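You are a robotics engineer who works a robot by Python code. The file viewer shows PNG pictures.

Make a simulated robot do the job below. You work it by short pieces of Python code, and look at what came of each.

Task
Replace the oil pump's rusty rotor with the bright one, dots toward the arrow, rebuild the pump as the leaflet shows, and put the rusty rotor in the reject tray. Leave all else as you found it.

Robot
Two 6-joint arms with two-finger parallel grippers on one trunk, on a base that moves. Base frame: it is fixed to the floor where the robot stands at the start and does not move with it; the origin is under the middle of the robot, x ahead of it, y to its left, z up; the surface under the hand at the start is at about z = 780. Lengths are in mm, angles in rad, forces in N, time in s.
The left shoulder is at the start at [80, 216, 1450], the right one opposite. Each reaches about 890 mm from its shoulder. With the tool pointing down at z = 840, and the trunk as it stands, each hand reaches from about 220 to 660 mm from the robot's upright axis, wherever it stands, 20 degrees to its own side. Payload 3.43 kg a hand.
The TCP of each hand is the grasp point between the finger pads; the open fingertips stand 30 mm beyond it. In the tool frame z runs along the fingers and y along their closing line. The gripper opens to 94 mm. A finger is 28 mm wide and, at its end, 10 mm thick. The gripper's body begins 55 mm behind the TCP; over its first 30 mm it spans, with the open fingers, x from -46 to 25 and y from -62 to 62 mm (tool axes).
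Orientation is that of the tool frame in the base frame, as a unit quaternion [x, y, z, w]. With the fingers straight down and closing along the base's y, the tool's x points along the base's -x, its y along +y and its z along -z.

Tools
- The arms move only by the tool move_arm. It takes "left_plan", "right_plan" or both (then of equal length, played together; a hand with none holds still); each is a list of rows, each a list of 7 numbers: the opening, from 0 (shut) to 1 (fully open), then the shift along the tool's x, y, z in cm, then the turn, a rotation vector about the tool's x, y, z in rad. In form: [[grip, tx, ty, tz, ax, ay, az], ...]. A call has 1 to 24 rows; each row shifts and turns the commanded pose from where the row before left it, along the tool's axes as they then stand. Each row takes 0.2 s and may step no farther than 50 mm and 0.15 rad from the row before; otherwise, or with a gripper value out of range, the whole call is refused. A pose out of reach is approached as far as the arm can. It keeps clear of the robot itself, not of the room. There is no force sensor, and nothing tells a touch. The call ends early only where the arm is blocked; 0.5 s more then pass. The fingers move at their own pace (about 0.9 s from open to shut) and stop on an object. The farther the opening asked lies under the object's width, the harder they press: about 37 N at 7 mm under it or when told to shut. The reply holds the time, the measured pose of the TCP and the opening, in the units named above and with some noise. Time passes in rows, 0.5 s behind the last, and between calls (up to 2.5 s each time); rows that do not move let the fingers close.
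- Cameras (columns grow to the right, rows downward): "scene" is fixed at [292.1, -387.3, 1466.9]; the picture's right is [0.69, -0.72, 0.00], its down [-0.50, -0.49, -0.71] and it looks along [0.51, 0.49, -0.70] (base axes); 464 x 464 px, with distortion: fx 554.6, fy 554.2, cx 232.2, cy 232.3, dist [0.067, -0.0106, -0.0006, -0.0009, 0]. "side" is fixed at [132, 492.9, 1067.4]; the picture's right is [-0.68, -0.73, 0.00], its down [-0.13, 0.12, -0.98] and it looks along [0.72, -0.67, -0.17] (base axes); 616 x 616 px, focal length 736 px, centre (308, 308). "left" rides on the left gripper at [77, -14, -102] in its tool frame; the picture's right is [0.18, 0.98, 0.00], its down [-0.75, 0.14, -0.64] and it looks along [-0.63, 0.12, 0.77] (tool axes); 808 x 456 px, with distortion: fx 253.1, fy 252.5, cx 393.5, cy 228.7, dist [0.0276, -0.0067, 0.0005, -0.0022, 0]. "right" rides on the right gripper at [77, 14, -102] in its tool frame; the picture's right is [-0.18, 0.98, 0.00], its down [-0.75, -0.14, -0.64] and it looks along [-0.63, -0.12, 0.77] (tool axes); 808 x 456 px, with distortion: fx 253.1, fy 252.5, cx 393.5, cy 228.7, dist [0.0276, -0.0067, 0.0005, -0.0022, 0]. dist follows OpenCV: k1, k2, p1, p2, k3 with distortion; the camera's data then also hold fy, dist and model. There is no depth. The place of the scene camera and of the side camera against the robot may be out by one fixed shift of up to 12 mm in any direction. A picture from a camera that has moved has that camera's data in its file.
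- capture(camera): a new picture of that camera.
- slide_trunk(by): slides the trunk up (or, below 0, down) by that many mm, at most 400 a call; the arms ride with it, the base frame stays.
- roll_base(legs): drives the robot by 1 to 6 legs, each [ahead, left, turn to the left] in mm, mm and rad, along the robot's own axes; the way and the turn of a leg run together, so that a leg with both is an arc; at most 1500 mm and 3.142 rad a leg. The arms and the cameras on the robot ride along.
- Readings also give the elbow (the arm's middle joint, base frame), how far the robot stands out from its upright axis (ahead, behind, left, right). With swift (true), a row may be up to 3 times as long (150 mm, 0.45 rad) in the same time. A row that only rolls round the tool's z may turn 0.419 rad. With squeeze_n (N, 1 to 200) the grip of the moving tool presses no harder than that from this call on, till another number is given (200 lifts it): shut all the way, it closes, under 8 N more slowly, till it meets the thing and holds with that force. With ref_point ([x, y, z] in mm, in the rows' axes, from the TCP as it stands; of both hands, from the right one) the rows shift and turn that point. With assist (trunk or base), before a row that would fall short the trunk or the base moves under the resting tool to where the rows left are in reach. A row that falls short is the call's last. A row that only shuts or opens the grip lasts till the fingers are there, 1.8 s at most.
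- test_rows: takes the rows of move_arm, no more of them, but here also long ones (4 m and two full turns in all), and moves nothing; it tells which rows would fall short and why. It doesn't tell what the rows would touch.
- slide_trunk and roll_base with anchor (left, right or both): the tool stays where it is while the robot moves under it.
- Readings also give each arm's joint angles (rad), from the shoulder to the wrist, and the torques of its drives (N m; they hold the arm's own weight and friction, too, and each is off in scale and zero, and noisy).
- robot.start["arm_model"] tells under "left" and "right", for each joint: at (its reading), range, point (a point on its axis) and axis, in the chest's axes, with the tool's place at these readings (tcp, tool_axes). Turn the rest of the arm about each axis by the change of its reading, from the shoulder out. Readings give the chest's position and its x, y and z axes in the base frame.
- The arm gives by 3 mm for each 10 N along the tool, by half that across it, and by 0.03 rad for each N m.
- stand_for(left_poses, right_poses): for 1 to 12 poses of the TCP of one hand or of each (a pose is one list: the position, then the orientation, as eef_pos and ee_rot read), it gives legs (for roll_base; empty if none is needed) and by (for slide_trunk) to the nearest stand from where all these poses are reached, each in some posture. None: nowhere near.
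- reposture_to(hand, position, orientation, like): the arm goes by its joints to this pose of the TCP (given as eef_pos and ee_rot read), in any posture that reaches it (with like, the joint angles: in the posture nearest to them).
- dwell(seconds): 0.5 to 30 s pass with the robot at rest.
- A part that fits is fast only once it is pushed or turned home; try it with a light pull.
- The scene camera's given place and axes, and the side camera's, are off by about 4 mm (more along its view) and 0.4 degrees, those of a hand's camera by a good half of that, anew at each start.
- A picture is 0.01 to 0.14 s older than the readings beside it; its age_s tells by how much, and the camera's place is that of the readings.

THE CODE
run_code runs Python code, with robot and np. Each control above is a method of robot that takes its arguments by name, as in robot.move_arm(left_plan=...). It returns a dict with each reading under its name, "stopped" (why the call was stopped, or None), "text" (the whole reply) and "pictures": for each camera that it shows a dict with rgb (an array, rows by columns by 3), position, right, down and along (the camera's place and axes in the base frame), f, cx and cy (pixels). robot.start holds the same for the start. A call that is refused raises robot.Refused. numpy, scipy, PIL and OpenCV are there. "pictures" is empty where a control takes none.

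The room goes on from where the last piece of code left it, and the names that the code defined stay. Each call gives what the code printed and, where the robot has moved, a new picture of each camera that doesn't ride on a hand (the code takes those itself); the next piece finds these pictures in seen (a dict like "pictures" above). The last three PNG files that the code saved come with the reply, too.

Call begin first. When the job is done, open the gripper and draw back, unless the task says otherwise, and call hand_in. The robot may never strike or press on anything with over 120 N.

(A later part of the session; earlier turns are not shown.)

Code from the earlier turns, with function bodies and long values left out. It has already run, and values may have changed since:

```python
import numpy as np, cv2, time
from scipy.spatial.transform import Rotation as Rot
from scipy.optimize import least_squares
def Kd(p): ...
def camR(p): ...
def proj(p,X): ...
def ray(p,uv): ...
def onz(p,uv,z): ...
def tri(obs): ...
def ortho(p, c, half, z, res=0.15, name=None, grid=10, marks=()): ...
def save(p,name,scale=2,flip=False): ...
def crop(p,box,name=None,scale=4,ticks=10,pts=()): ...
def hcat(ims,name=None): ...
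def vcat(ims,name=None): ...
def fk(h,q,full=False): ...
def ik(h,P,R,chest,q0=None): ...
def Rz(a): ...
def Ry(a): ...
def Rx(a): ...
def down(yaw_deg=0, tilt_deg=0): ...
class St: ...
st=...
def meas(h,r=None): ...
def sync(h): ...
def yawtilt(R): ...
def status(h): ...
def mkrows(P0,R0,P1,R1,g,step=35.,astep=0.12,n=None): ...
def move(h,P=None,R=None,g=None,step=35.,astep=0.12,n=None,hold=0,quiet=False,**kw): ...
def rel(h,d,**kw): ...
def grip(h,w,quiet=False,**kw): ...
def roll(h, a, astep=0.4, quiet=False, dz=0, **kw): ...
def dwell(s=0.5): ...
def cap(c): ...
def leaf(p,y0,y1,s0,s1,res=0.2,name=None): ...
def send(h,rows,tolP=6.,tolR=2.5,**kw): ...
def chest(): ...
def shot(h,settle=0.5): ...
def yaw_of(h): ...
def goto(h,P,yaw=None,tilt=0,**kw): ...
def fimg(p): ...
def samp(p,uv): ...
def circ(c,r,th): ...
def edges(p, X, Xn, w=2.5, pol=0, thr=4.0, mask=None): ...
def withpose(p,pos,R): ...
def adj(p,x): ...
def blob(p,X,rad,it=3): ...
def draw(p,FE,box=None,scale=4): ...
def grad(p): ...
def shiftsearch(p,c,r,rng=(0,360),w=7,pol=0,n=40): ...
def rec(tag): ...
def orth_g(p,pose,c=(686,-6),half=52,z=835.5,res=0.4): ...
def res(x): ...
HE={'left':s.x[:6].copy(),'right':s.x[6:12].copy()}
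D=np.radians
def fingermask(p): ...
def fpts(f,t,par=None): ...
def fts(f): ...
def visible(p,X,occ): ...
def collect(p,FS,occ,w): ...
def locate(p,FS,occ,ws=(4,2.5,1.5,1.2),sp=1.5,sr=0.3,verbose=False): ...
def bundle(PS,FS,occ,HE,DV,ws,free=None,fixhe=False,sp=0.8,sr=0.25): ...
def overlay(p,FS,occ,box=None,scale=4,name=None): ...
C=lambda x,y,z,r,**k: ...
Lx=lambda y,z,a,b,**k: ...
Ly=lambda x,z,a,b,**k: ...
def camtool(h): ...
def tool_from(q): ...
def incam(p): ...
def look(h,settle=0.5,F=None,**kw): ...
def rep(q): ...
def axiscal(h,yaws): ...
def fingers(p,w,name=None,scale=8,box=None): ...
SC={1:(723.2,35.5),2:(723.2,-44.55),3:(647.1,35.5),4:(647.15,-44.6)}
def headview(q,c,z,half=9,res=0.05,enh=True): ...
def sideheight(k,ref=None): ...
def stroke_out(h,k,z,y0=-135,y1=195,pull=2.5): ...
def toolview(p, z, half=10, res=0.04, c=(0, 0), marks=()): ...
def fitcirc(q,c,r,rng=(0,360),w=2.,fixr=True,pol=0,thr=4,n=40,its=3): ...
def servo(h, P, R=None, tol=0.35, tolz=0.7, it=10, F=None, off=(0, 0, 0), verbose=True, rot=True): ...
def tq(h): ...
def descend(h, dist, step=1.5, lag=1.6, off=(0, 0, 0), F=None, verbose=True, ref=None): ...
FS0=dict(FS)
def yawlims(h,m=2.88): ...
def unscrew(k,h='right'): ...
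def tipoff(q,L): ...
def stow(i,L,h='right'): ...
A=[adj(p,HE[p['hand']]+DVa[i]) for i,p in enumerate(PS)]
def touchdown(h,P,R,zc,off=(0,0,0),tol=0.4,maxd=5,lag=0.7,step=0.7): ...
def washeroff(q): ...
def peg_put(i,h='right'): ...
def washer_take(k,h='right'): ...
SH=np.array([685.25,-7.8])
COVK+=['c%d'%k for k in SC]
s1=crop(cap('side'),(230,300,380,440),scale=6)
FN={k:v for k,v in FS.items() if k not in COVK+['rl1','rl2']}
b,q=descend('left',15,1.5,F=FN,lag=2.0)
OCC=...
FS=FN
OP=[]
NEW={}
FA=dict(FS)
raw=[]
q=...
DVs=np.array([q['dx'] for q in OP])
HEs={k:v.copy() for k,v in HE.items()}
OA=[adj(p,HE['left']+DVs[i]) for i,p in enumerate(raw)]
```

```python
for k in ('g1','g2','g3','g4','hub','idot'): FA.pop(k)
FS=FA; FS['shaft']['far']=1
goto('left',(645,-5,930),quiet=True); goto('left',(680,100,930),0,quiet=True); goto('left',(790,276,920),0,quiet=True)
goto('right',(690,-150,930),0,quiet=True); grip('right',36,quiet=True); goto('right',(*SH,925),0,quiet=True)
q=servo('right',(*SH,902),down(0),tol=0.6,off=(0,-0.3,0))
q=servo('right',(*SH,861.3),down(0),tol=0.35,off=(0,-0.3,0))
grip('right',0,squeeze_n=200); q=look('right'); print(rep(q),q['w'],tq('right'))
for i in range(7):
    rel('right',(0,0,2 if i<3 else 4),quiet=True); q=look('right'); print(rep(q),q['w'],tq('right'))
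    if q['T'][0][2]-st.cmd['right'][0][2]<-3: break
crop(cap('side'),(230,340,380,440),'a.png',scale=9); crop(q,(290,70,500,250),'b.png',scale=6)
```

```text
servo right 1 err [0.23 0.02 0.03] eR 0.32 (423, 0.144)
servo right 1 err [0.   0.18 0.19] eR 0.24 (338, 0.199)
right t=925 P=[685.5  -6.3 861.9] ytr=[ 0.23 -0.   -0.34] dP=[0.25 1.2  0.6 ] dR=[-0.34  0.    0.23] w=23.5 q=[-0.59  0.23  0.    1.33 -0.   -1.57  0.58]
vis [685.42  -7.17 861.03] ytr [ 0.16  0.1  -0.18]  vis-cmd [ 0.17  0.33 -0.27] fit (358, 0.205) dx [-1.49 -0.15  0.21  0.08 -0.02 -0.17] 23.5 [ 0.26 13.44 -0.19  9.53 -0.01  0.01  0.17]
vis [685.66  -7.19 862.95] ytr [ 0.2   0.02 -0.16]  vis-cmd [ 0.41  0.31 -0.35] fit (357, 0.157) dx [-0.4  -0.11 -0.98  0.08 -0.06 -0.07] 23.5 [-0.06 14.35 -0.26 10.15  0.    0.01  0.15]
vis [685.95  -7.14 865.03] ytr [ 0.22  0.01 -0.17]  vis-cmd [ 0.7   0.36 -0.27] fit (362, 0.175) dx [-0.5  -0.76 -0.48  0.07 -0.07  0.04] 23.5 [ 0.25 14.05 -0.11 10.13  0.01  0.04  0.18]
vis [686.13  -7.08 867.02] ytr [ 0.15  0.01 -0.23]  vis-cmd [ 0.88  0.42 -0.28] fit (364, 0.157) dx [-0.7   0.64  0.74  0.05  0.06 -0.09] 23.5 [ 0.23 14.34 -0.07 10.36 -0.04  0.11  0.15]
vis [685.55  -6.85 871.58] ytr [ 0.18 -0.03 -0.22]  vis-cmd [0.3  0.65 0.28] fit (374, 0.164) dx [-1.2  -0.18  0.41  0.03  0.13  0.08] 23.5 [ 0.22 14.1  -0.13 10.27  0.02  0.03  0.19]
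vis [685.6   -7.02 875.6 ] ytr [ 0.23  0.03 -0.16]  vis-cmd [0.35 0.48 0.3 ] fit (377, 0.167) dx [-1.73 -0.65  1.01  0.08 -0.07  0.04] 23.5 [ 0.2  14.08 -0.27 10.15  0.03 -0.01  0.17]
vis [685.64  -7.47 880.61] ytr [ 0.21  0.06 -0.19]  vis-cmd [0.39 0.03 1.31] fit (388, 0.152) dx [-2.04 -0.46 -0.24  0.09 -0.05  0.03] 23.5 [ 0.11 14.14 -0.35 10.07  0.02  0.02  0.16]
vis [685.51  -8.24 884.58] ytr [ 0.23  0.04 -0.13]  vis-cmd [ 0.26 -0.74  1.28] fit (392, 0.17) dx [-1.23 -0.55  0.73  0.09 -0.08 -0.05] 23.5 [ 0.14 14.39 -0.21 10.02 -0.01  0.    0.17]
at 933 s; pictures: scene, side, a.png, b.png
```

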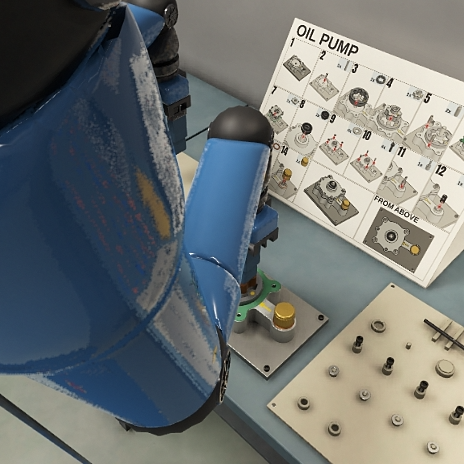

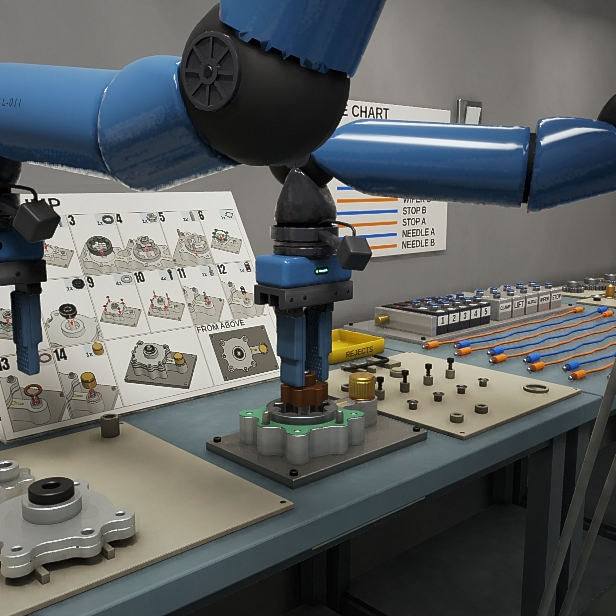

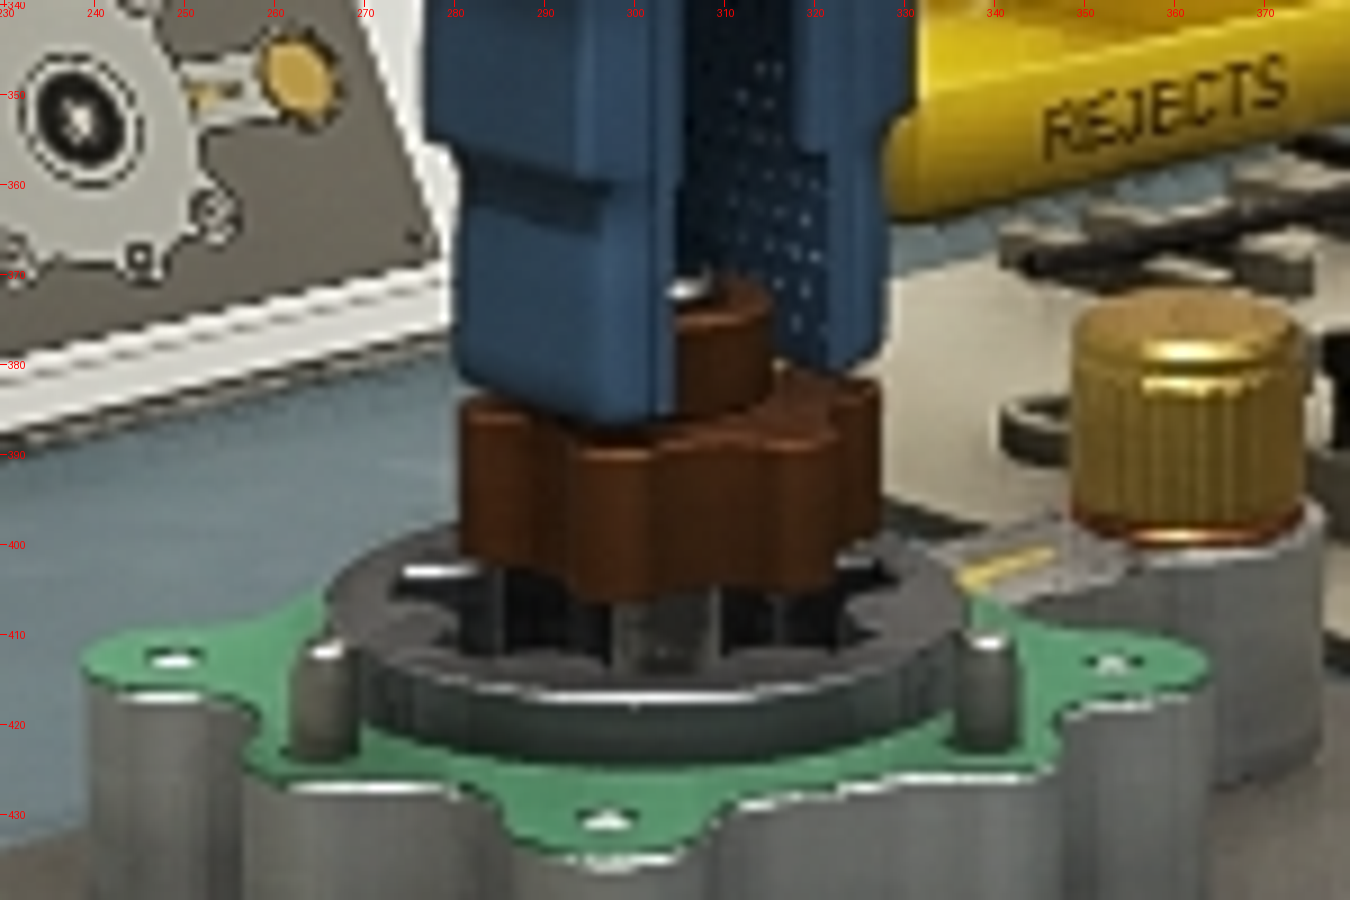

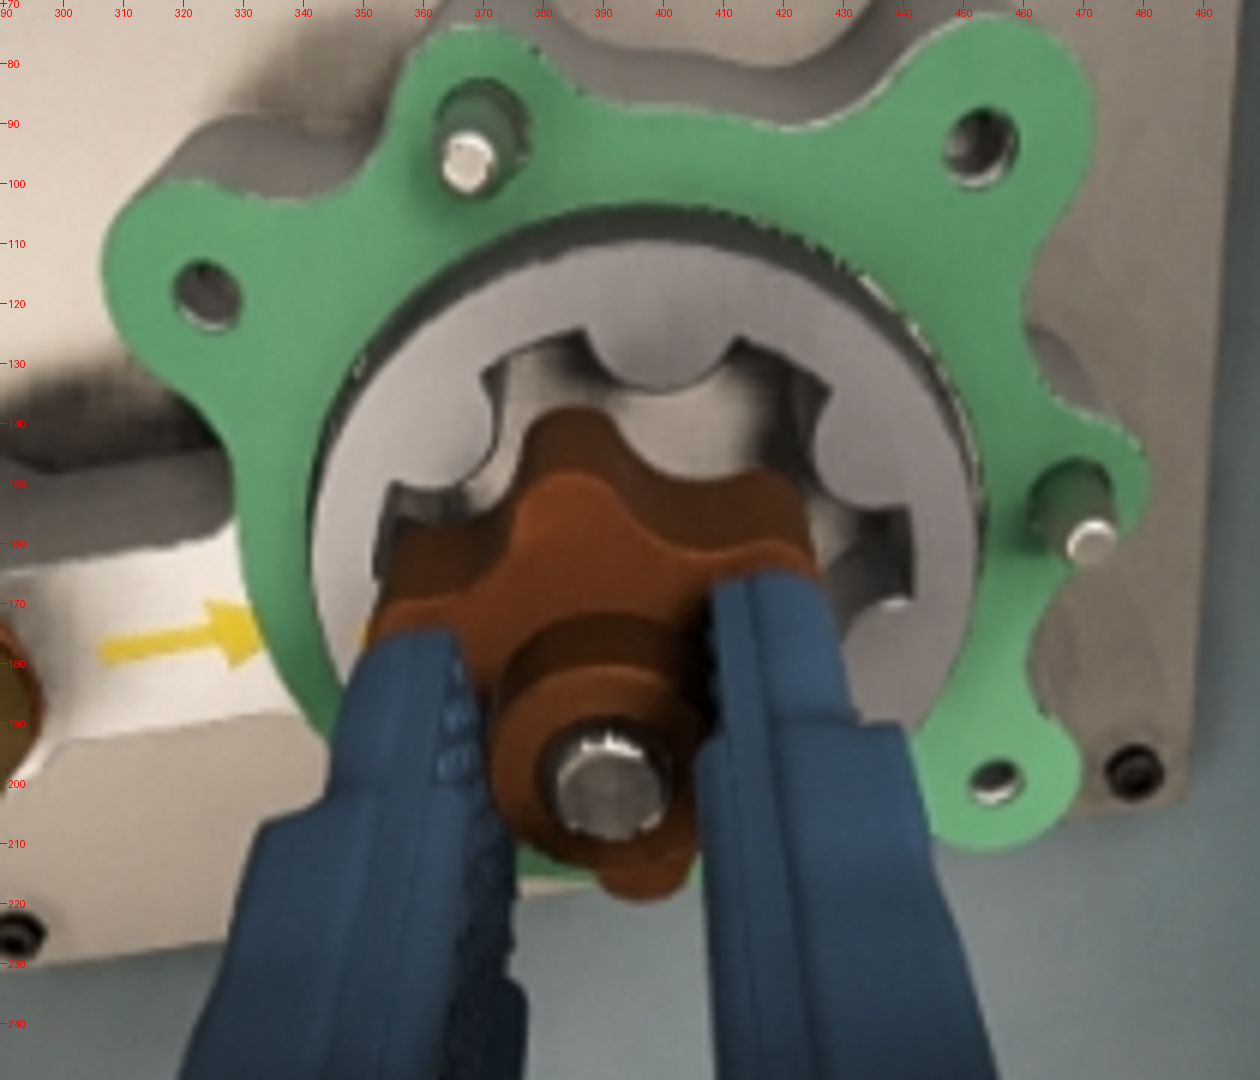

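```python
for i in range(5):
    rel('right',(0,0,10),quiet=True); q=look('right'); print(rep(q),q['w'])
    assert q['T'][0][2]-st.cmd['right'][0][2]>-3
s1=crop(cap('side'),(230,310,380,440),scale=6)
goto('right',(720,-150,935),quiet=True,step=25); goto('right',(792,-385,920),quiet=True,step=30); goto('right',(792,-385,860),quiet=True,step=20)
q=look('right'); print(rep(q)); save(q,'b.png')
goto('right',(792,-385,841),quiet=True,step=10)
b,q=descend('right',12,1.2,lag=1.6)
print(b); RUST=q['T']; grip('right',40,quiet=True); rel('right',(0,0,70),quiet=True); q=look('right')
hcat([s1,crop(q,(290,60,500,200),scale=4)],'a.png')
```

```text
vis [685.64  -8.22 894.71] ytr [ 0.16  0.04 -0.1 ]  vis-cmd [ 0.39 -0.72  1.41] fit (402, 0.148) dx [-1.4   0.56 -0.76  0.01 -0.08 -0.24] 23.5
vis [685.72  -7.21 904.25] ytr [ 0.19 -0.01 -0.18]  vis-cmd [0.47 0.29 0.95] fit (417, 0.097) dx [-0.54  0.16 -0.93  0.03 -0.04 -0.  ] 23.5
vis [686.04  -7.15 914.58] ytr [ 0.22  0.05 -0.18]  vis-cmd [0.79 0.35 1.28] fit (464, 0.115) dx [-1.38  0.07 -0.42  0.03 -0.19 -0.  ] 23.5
vis [686.7   -7.04 924.29] ytr [ 0.19 -0.03 -0.18]  vis-cmd [1.45 0.46 0.99] fit (490, 0.1) dx [-0.4  -0.27 -0.74 -0.02 -0.08 -0.07] 23.5
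vis [686.82  -6.69 933.91] ytr [ 0.2  -0.07 -0.17]  vis-cmd [1.57 0.81 0.61] fit (526, 0.117) dx [-0.68  0.12 -0.37 -0.07 -0.13  0.03] 23.5
vis [ 794.92 -383.33  859.34] ytr [ 0.16 -0.16  0.04]  vis-cmd [ 2.92  1.67 -0.66] fit (117, 0.13) dx [ 1.02 -0.1   1.91 -0.02  0.01 -0.02]
  aim 839.8 pt [ 794.83 -383.25  839.24] lag -0.56 w 23.5 [ 0.17 17.38  9.85  0.    0.    0.15]
  aim 838.6 pt [ 795.39 -383.18  838.4 ] lag -0.20 w 23.5 [ 0.1  16.88  9.89 -0.01 -0.03  0.14]
  aim 837.4 pt [ 795.22 -383.74  836.25] lag -1.15 w 23.5 [ 0.15 17.24 10.   -0.02 -0.01  0.18]
  aim 836.2 pt [ 795.41 -383.9   835.3 ] lag -0.90 w 23.5 [ 0.   17.14  9.63  0.01  0.    0.17]
  aim 835.0 pt [ 795.67 -383.11  834.87] lag -0.13 w 23.5 [-0.17 16.02  9.17  0.08 -0.14  0.16]
  aim 833.8 pt [ 795.63 -383.23  834.84] lag 1.04 w 23.5 [ 1.05 15.02  8.09 -0.23  0.07  0.16]
  aim 832.6 pt [ 795.62 -383.15  834.84] lag 2.24 w 23.5 [ 1.13 14.05  7.03 -0.37  0.19  0.18]
True
at 954 s; pictures: scene, side, b.png, a.png
```

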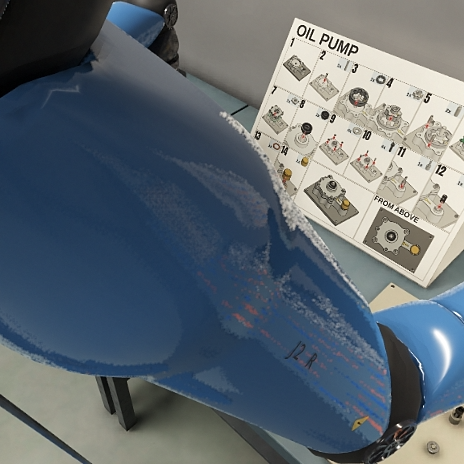

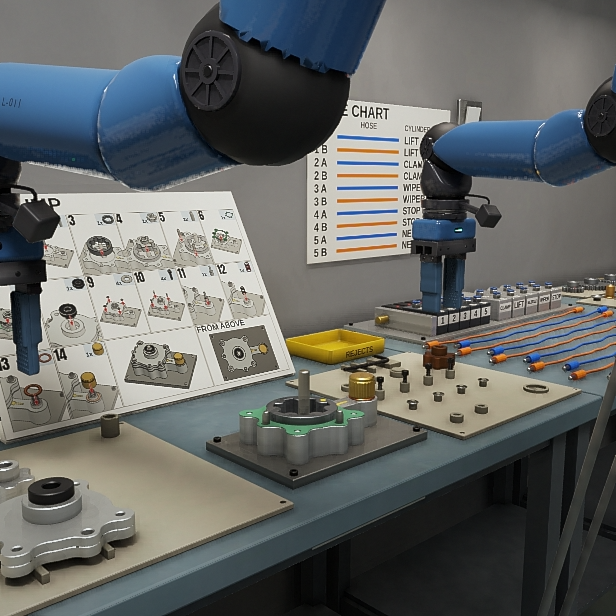

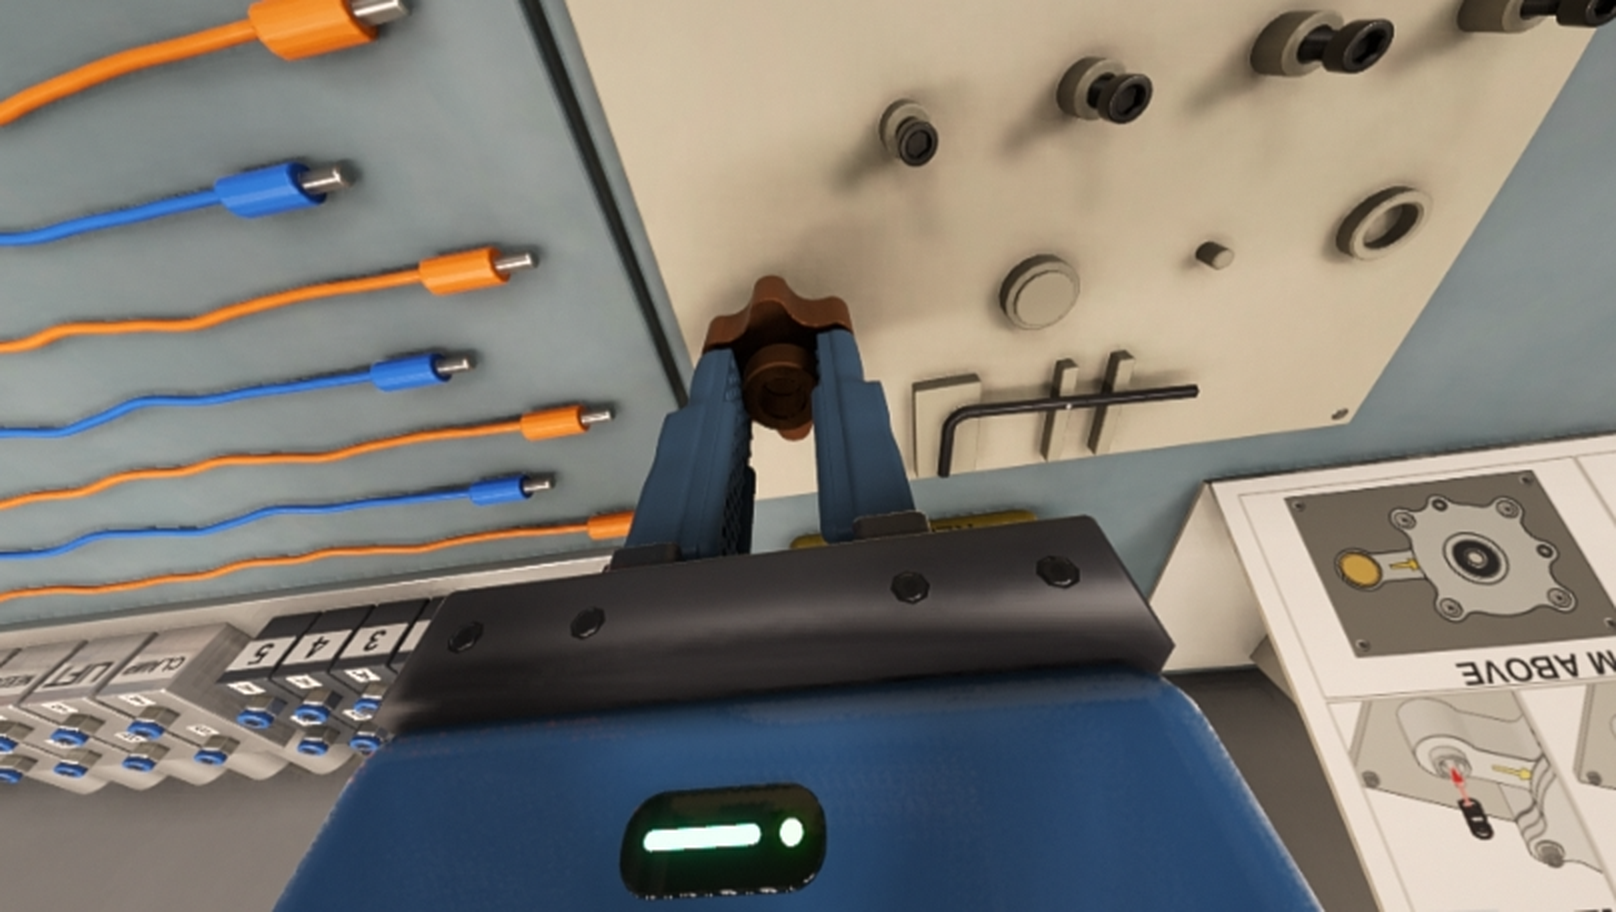

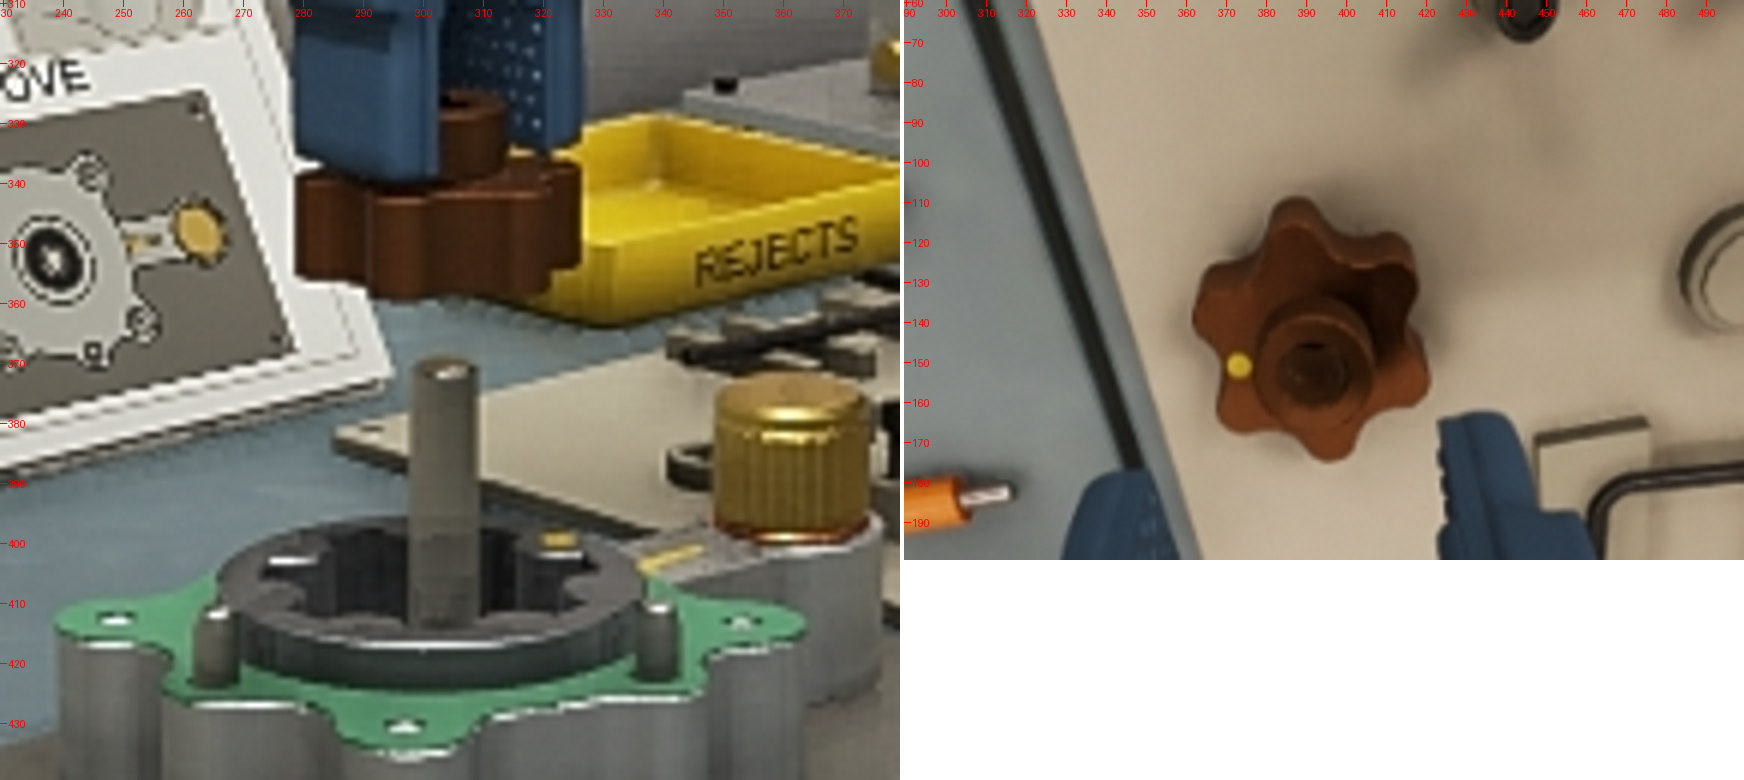

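```python
goto('right',(720,-330,950),0,quiet=True)
grip('left',36,quiet=True)
RB=[]
for P,yaw in [((812,276,890),0),((790,300,880),45),((768,305,890),90),((768,250,890),-90)]:
    goto('left',(*st.cmd['left'][0][:2],900),yaw,quiet=True); goto('left',P,yaw,quiet=True); RB.append(look('left')); print(rep(RB[-1]))
def rotorfit(q,c,z,a0,lobes=range(6),w=2.5,R0=20.8,r0=4.7,free=False,far=False):
    # a0: angle of the dot (deg); lobes lie at a0+30+60k
    x=np.array([c[0],c[1],a0,R0,r0],float)
    def pts(x,d=0):
        o=[]
        for k in lobes:
            a=D(x[2]+30+60*k); o.append(circ((x[0]+x[3]*np.cos(a),x[1]+x[3]*np.sin(a),z),x[4],a+D(np.linspace(-62,62,14))+d))
        return np.concatenate(o)
    for ww in (w,1.5,1.0):
        uv,nn,ok,s=edges(q,pts(x),pts(x,0.01),ww,0,3.)
        f=lambda y: np.r_[((proj(q,pts(y))-uv)*nn).sum(1)[ok],(y[3:]-[R0,r0])*(0.3 if free else 30)]
        s=least_squares(f,x,loss='cauchy',f_scale=0.3); x=s.x
    return x,int(ok.sum()),round(float(np.median(np.abs(s.fun[:-2]))),2),pts(x)
V=[]
for q in RB:
    x,n,m,X=rotorfit(q,(768,275.5),801.3,-45,free=True,w=3.5); d=fitcirc(q,(x[0]+15.6*np.cos(D(x[2])),x[1]+15.6*np.sin(D(x[2])),801.3),2.4,fixr=False); b=fitcirc(q,(x[0],x[1],813.3),7,fixr=False)
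    print(x,n,m,'dot',d[0],'bore',b[0]); V.append(ortho(q,x[:2],30,801.3,0.15,grid=0,marks=[(a[0],a[1],0.15) for a in X]))
hcat(V,'a.png')
```

```text
vis [814.21 272.48 886.95] ytr [-0.09  0.11  0.12]  vis-cmd [ 2.21 -3.52 -3.05] fit (89, 0.087) dx [-1.44  0.35  2.95 -0.    0.01 -0.02]
vis [788.77 296.26 878.97] ytr [45.01  0.05  0.1 ]  vis-cmd [-1.23 -3.74 -1.03] fit (85, 0.087) dx [-1.04 -2.48 -1.53  0.01  0.01 -0.04]
vis [768.25 302.07 888.54] ytr [89.94  0.11  0.2 ]  vis-cmd [ 0.25 -2.93 -1.46] fit (81, 0.088) dx [-0.23 -1.99 -0.3  -0.    0.    0.01]
vis [766.79 251.09 890.07] ytr [-89.65   0.11  -0.03]  vis-cmd [-1.21  1.09  0.07] fit (75, 0.066) dx [ 0.28  0.12 -0.99 -0.    0.01 -0.01]
[768.92 273.81 -41.24  19.72   5.43] 84 0.15 dot [780.84 263.84   2.45] bore [769.22 273.96   6.83]
[767.28 274.   -41.24  20.08   5.53] 80 0.11 dot [779.14 263.72   2.14] bore [767.3  274.24   6.96]
[766.83 274.08 -40.98  20.03   5.49] 80 0.12 dot [778.96 263.8    2.21] bore [766.63 273.99   6.7 ]
[767.49 275.1  -41.24  19.91   5.57] 84 0.11 dot [779.91 264.33   2.17] bore [767.2  274.98   6.74]
at 968 s; pictures: scene, side, a.png
```

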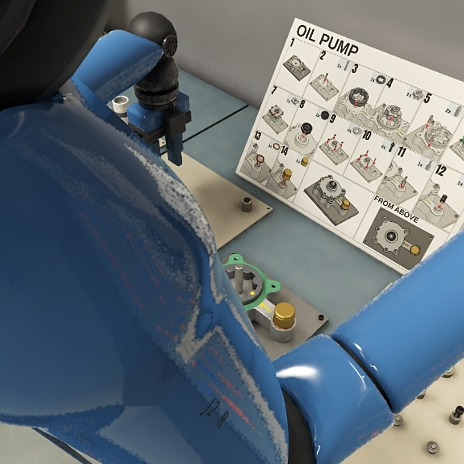

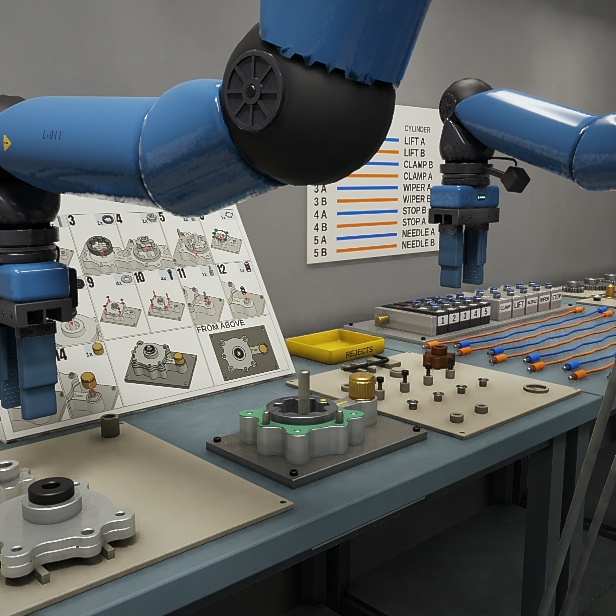

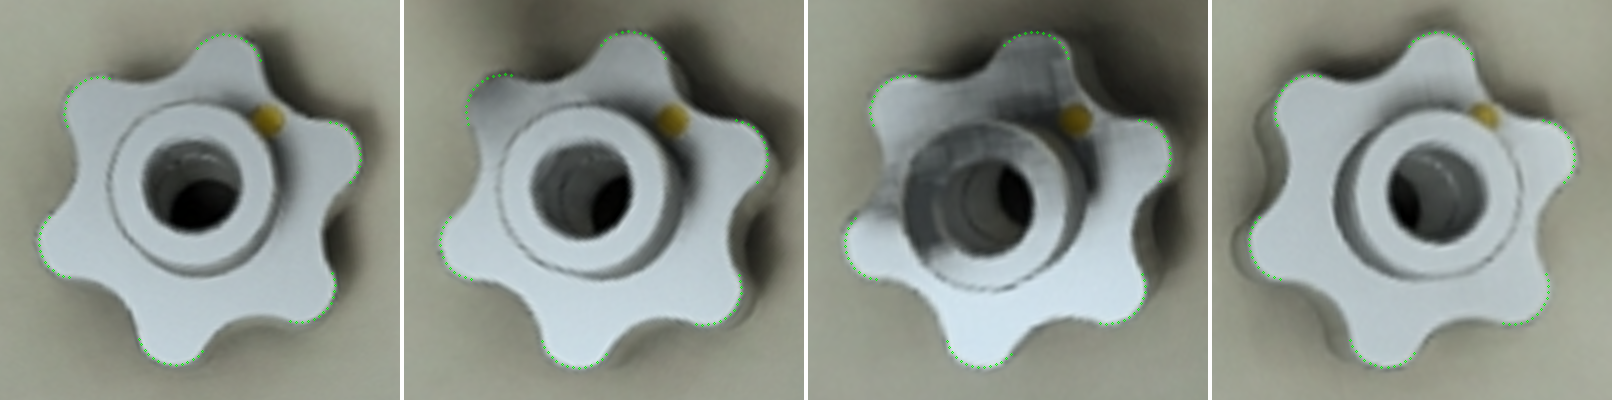

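```python
RC=np.array([767.4,274.4]); FR={'bore':C(*RC,813.3,6.8),'hubt':C(*RC,813.3,11.9,far=1)}
for k in range(6):
    a=-41.2+30+60*k; FR['lb%d'%k]=C(RC[0]+20*np.cos(D(a)),RC[1]+20*np.sin(D(a)),801.3,5.5,rng=(a-60,a+60),far=1)
FR['lbL']=FS['lbL']; FR['lbR']=FS['lbR']
OCC.append((*RC,12.5,813))
goto('left',(*st.cmd['left'][0][:2],900),48.8,quiet=True); goto('left',(*RC,890),48.8,quiet=True)
q=servo('left',(*RC,865),down(48.8),F=FR,tol=0.5)
q=servo('left',(*RC,848),down(48.8),F=FR,tol=0.4)
a=crop(q,(320,120,470,240),scale=5)
q=servo('left',(*RC,834.3),down(48.8),F=FR,tol=0.5,it=4)
print(rep(q))
grip('left',0,squeeze_n=200); q=look('left',F=FR); print(rep(q),q['w'],tq('left'))
rel('left',(0,0,10),quiet=True); rel('left',(0,0,40),quiet=True,step=20); q=look('left')
hcat([a,crop(q,(320,120,470,240),scale=5)],'a.png')
OCC.pop()
```

```text
servo left 9 err [-0.55 -1.27  1.06] eR 0.24 (111, 0.293)
servo left 6 err [-0.51 -0.03 -0.15] eR 0.22 (94, 0.234)
servo left 3 err [-0.31 -0.07  2.49] eR 0.12 (76, 0.262)
vis [767.09 274.33 836.79] ytr [48.83 -0.02  0.12]  vis-cmd [-0.31 -0.07  2.49] fit (76, 0.262) dx [ 0.98 -0.41 -5.29 -0.    0.01  0.03]
NOTE ['stopped in row 1 (left hand): the arm was blocked; the commanded pose is now the measured one']
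HALT stopped in row 1 (left hand): the arm was blocked; the commanded pose is now the measured one left t=992 P=[771.6 277.3 833.7] ytr=[48.77 -0.05 -0.1 ] dP=[ 4.2  2.9 -0.6] dR=[-0.1  -0.05 -0.03] w=29.6 q=[ 0.21  0.32  0.    1.12  0.   -1.44  0.64]
Traceback (most recent call last):
  File "code53", line 13, in <module>
    grip('left',0,squeeze_n=200); q=look('left',F=FR); print(rep(q),q['w'],tq('left'))
    ~~~~^^^^^^^^^^^^^^^^^^^^^^^^
RuntimeError: halt
at 992 s; pictures: scene, side
```

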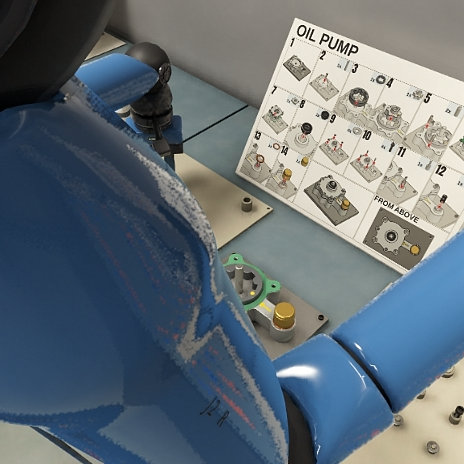

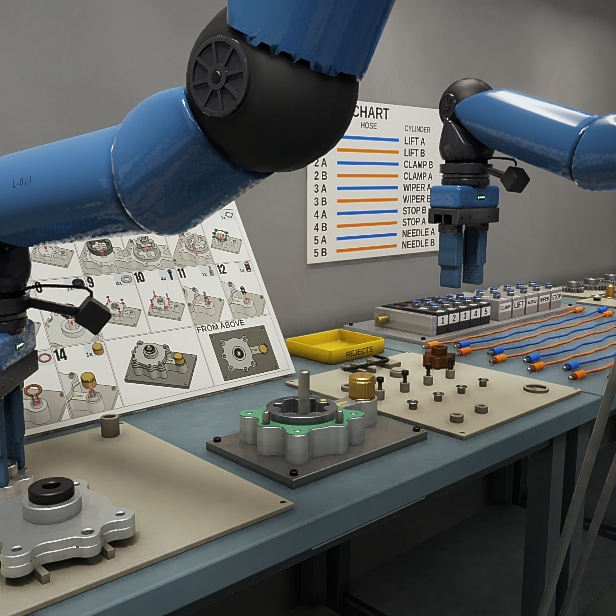

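```python
print(st.last['text'])
p=shot('left'); print(status('left'),tq('left')); q=adj(p,HE['left']); print(tool_from(q)[0])
save(p,'a.png'); crop(cap('side'),(0,400,150,600),'b.png',scale=5)
```

```text
clock: 992.4
left_eef_pos: [771.6, 277.3, 833.7]
left_ee_rot: [-0.413, 0.911, -0.001, 0.0]
left_grip_width: 29.6
left_joint angles: [0.211, 0.321, 0.0, 1.121, 0.0, -1.44, 0.644]
left_joint torques: [0.27, 13.31, -0.56, 5.33, -0.19, 0.04, 0.36]
left_elbow: [470.0, 215.8, 1116.7]
right_eef_pos: [721.3, -332.7, 951.9]
right_ee_rot: [-0.001, 1.0, -0.001, 0.001]
right_grip_width: 40.7
right_joint angles: [0.204, 0.162, 0.0, 1.712, -0.002, -1.873, -0.211]
right_joint torques: [0.14, 12.19, -0.1, 9.58, -0.05, 0.0, 0.18]
right_elbow: [415.6, -266.9, 1100.8]
left joints allow a turn about the tool's z of: [3.665, -2.269]
trunk travel left (down, up): [-781.0, 59.0]
robot x, y, heading: [241.2, -31.3, -0.004]
stands out: [582.0, 394.0, 362.0, 347.0]
chest position: [241.5, -31.3, 1448.4]
chest axes: [[1.0, -0.0033, -0.0001], [0.0033, 1.0, 0.0], [0.0001, 0.0, 1.0]]
stopped in row 1 (left hand): the arm was blocked; the commanded pose is now the measured one
left t=993 P=[771.4 277.4 833.7] ytr=[48.77 -0.05 -0.1 ] dP=[-0.2  0.1  0. ] dR=[0. 0. 0.] w=29.6 q=[ 0.21  0.32  0.    1.12  0.   -1.44  0.64] [ 0.13 13.07 -0.36  5.78 -0.13 -0.07  0.34]
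[772.12 279.36 833.39]
at 993 s; pictures: scene, side, a.png, b.png
```

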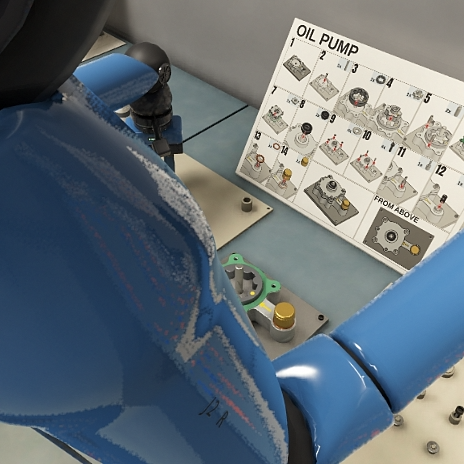

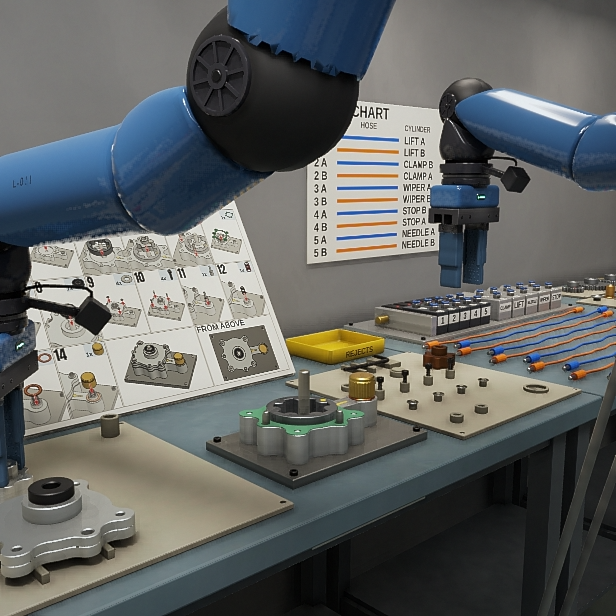

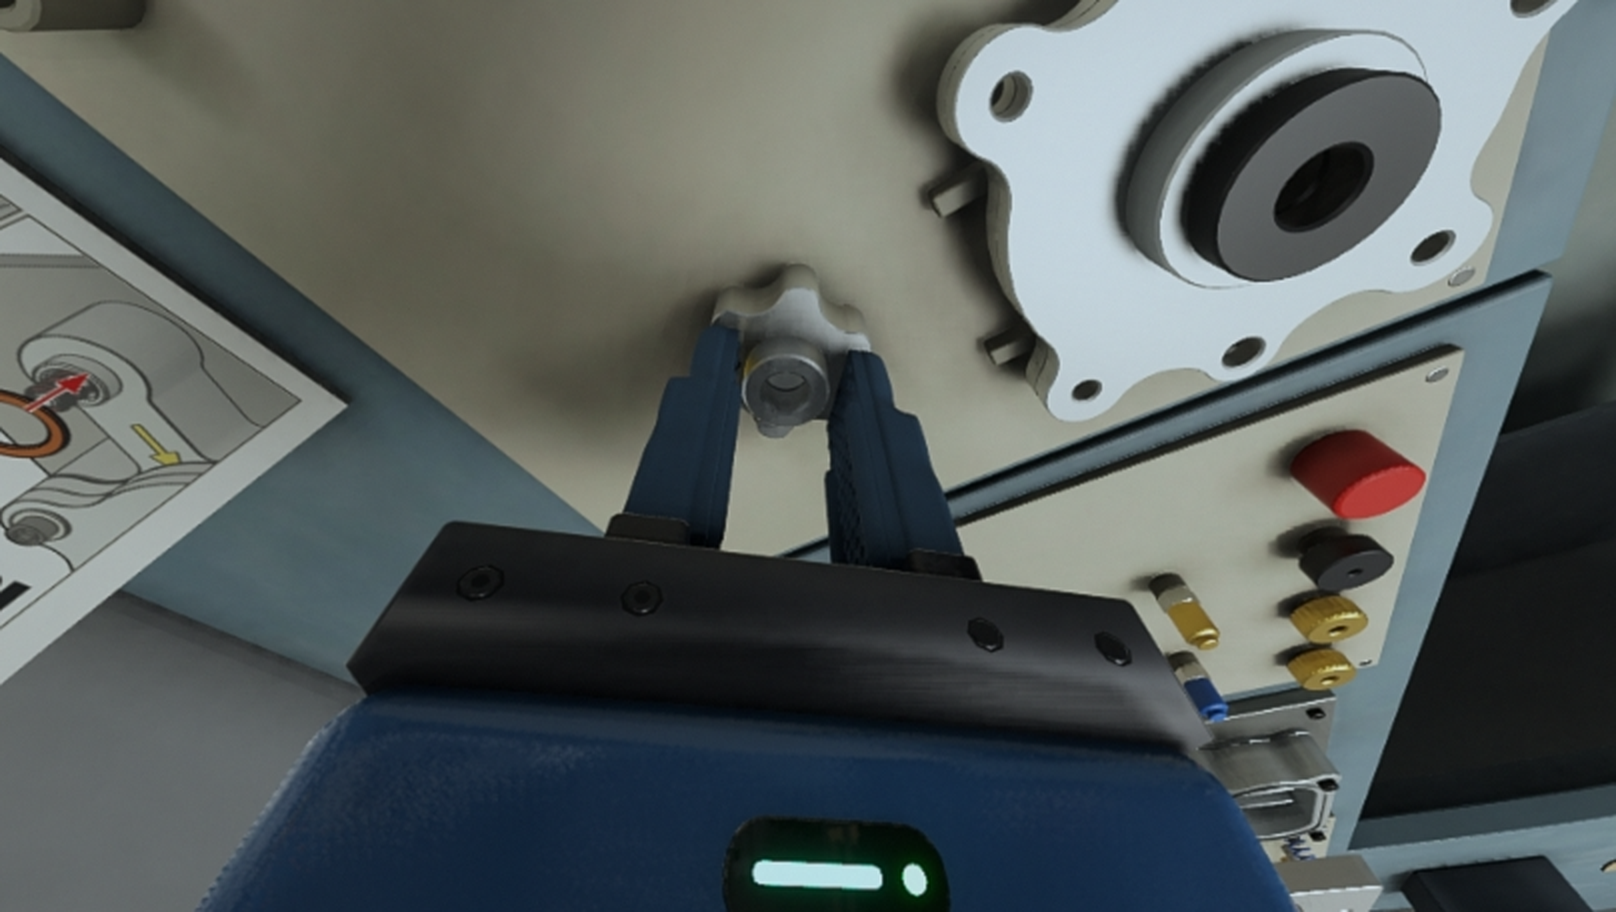

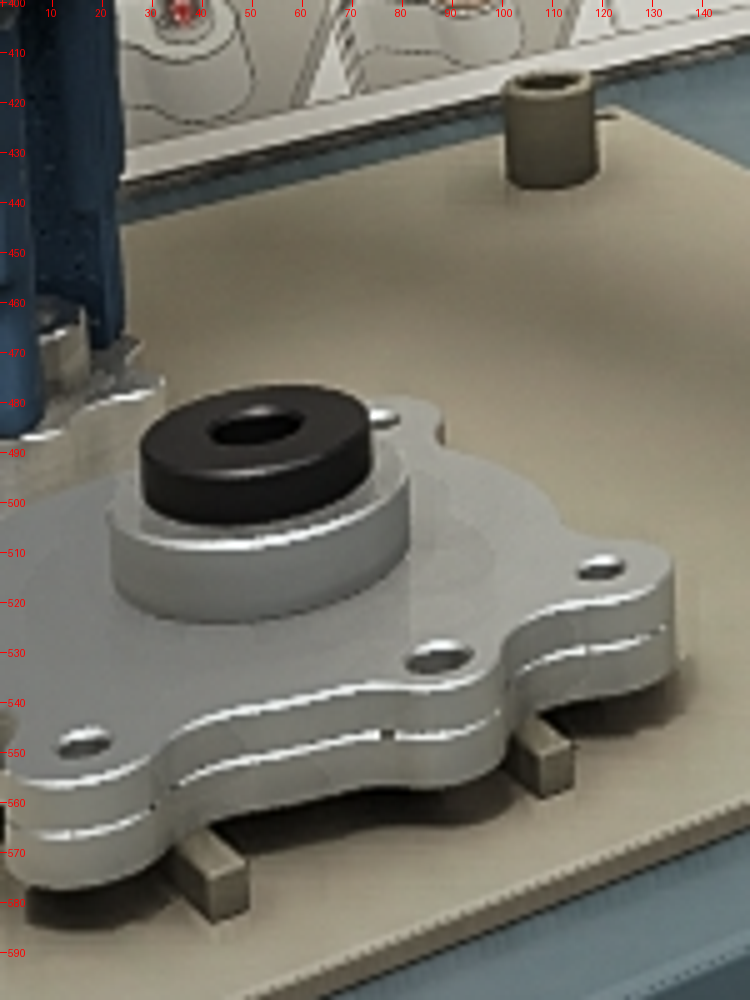

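```python
OCC=[o for o in OCC if abs(o[0]-RC[0])>0.01]
c=incam(p)
print(fitcirc(c,(4.5,0,18.8),6.8,fixr=False,w=4))
toolview(p,30.8,half=35,res=0.08,c=(4,0)).save('a.png'); toolview(p,18.8,half=20,res=0.05,c=(4,0)).save('b.png')
grip('left',36,quiet=True); rel('left',(0,0,6))
```

```text
(array([ 3.19, -1.17,  6.65]), 27, 0.2968096146174093)
left t=994 P=[770.3 278.2 838.8] ytr=[48.77 -0.05 -0.1 ] dP=[-1.3  0.9 -0.9] dR=[0. 0. 0.] w=35.5 q=[ 0.21  0.31  0.    1.15  0.   -1.46  0.64]
at 994 s; pictures: scene, side, a.png, b.png
```

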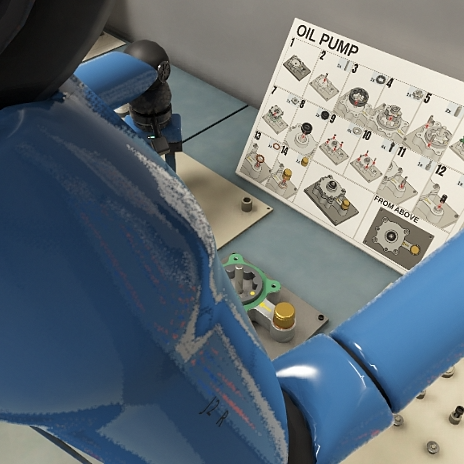

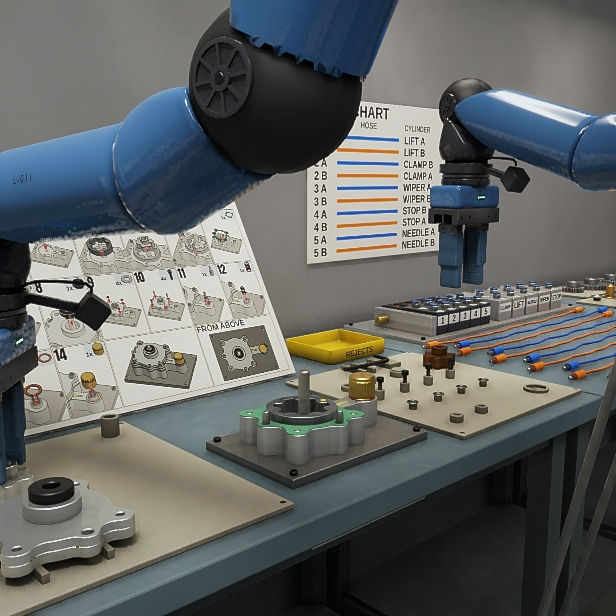

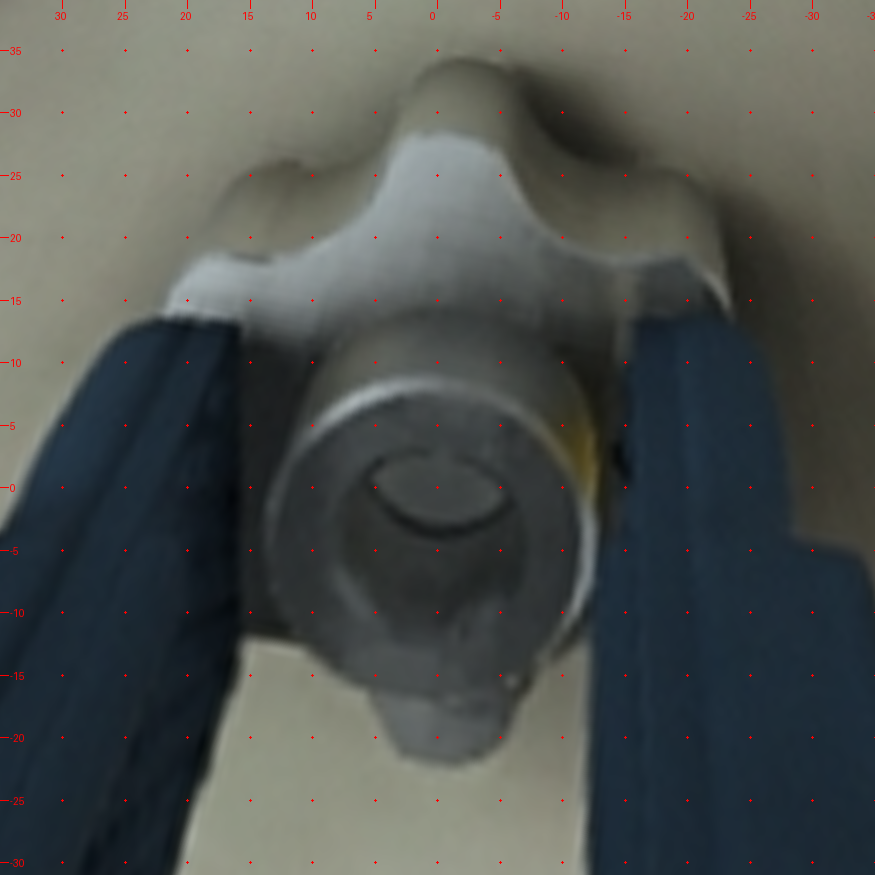

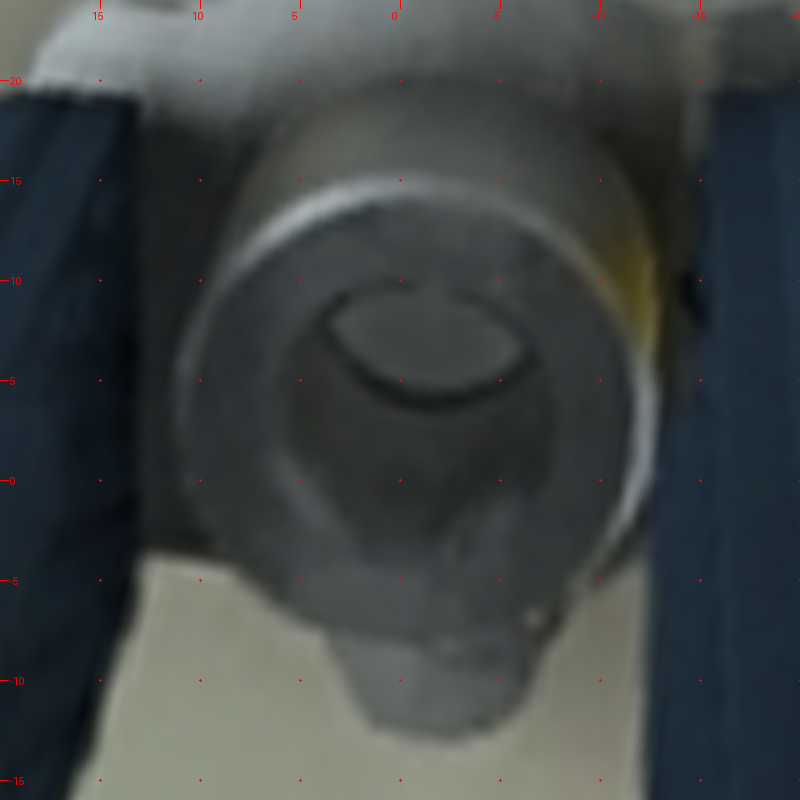

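```python
P,R=st.cmd['left']; move('left',P+R@np.array([3.1,-0.8,0]),quiet=True)
rel('left',(0,0,-4.6),quiet=True); p=shot('left'); c=incam(p)
x,n,m,X=rotorfit(c,(0,0),32,-90,lobes=(1,4),R0=20,r0=5.5); print(x,n,m,tq('left'))
grip('left',0,squeeze_n=200); p=shot('left'); print(p['w'],tq('left'))
rel('left',(0,0,10),quiet=True); rel('left',(0,0,50),quiet=True,step=20); p=shot('left'); c=incam(p)
x,n,m,X=rotorfit(c,(0,0),32,-90,lobes=(1,4),R0=20,r0=5.5); print(x,n,m,p['w'])
print(fitcirc(c,(0,0,20),6.8,fixr=False), fitcirc(c,(0,0,20),12,fixr=False))
toolview(p,32,half=35,res=0.08,marks=[(a[0],a[1],0.1) for a in X]).save('a.png')
```

```text
[ -1.1   -0.62 -89.68  20.     5.5 ] 23 0.16 [ 0.1  13.52 -0.08  7.18  0.04  0.01  0.26]
left t=997 P=[769.  275.3 834.2] ytr=[48.77 -0.05 -0.1 ] dP=[-1.16  0.86 -0.9 ] dR=[0. 0. 0.] w=23.5 q=[ 0.21  0.31  0.    1.14  0.   -1.45  0.65]
23.5 [-0.21 13.7   0.07  6.79 -0.09 -0.01  0.32]
[ -0.54   0.2  -88.61  20.     5.5 ] 24 0.21 23.5
(array([-0.79,  0.04,  7.18]), 34, 0.09492683292837367) (array([-0.16, -0.12, 11.96]), 27, 0.115163391424712)
at 999 s; pictures: scene, side, a.png
```

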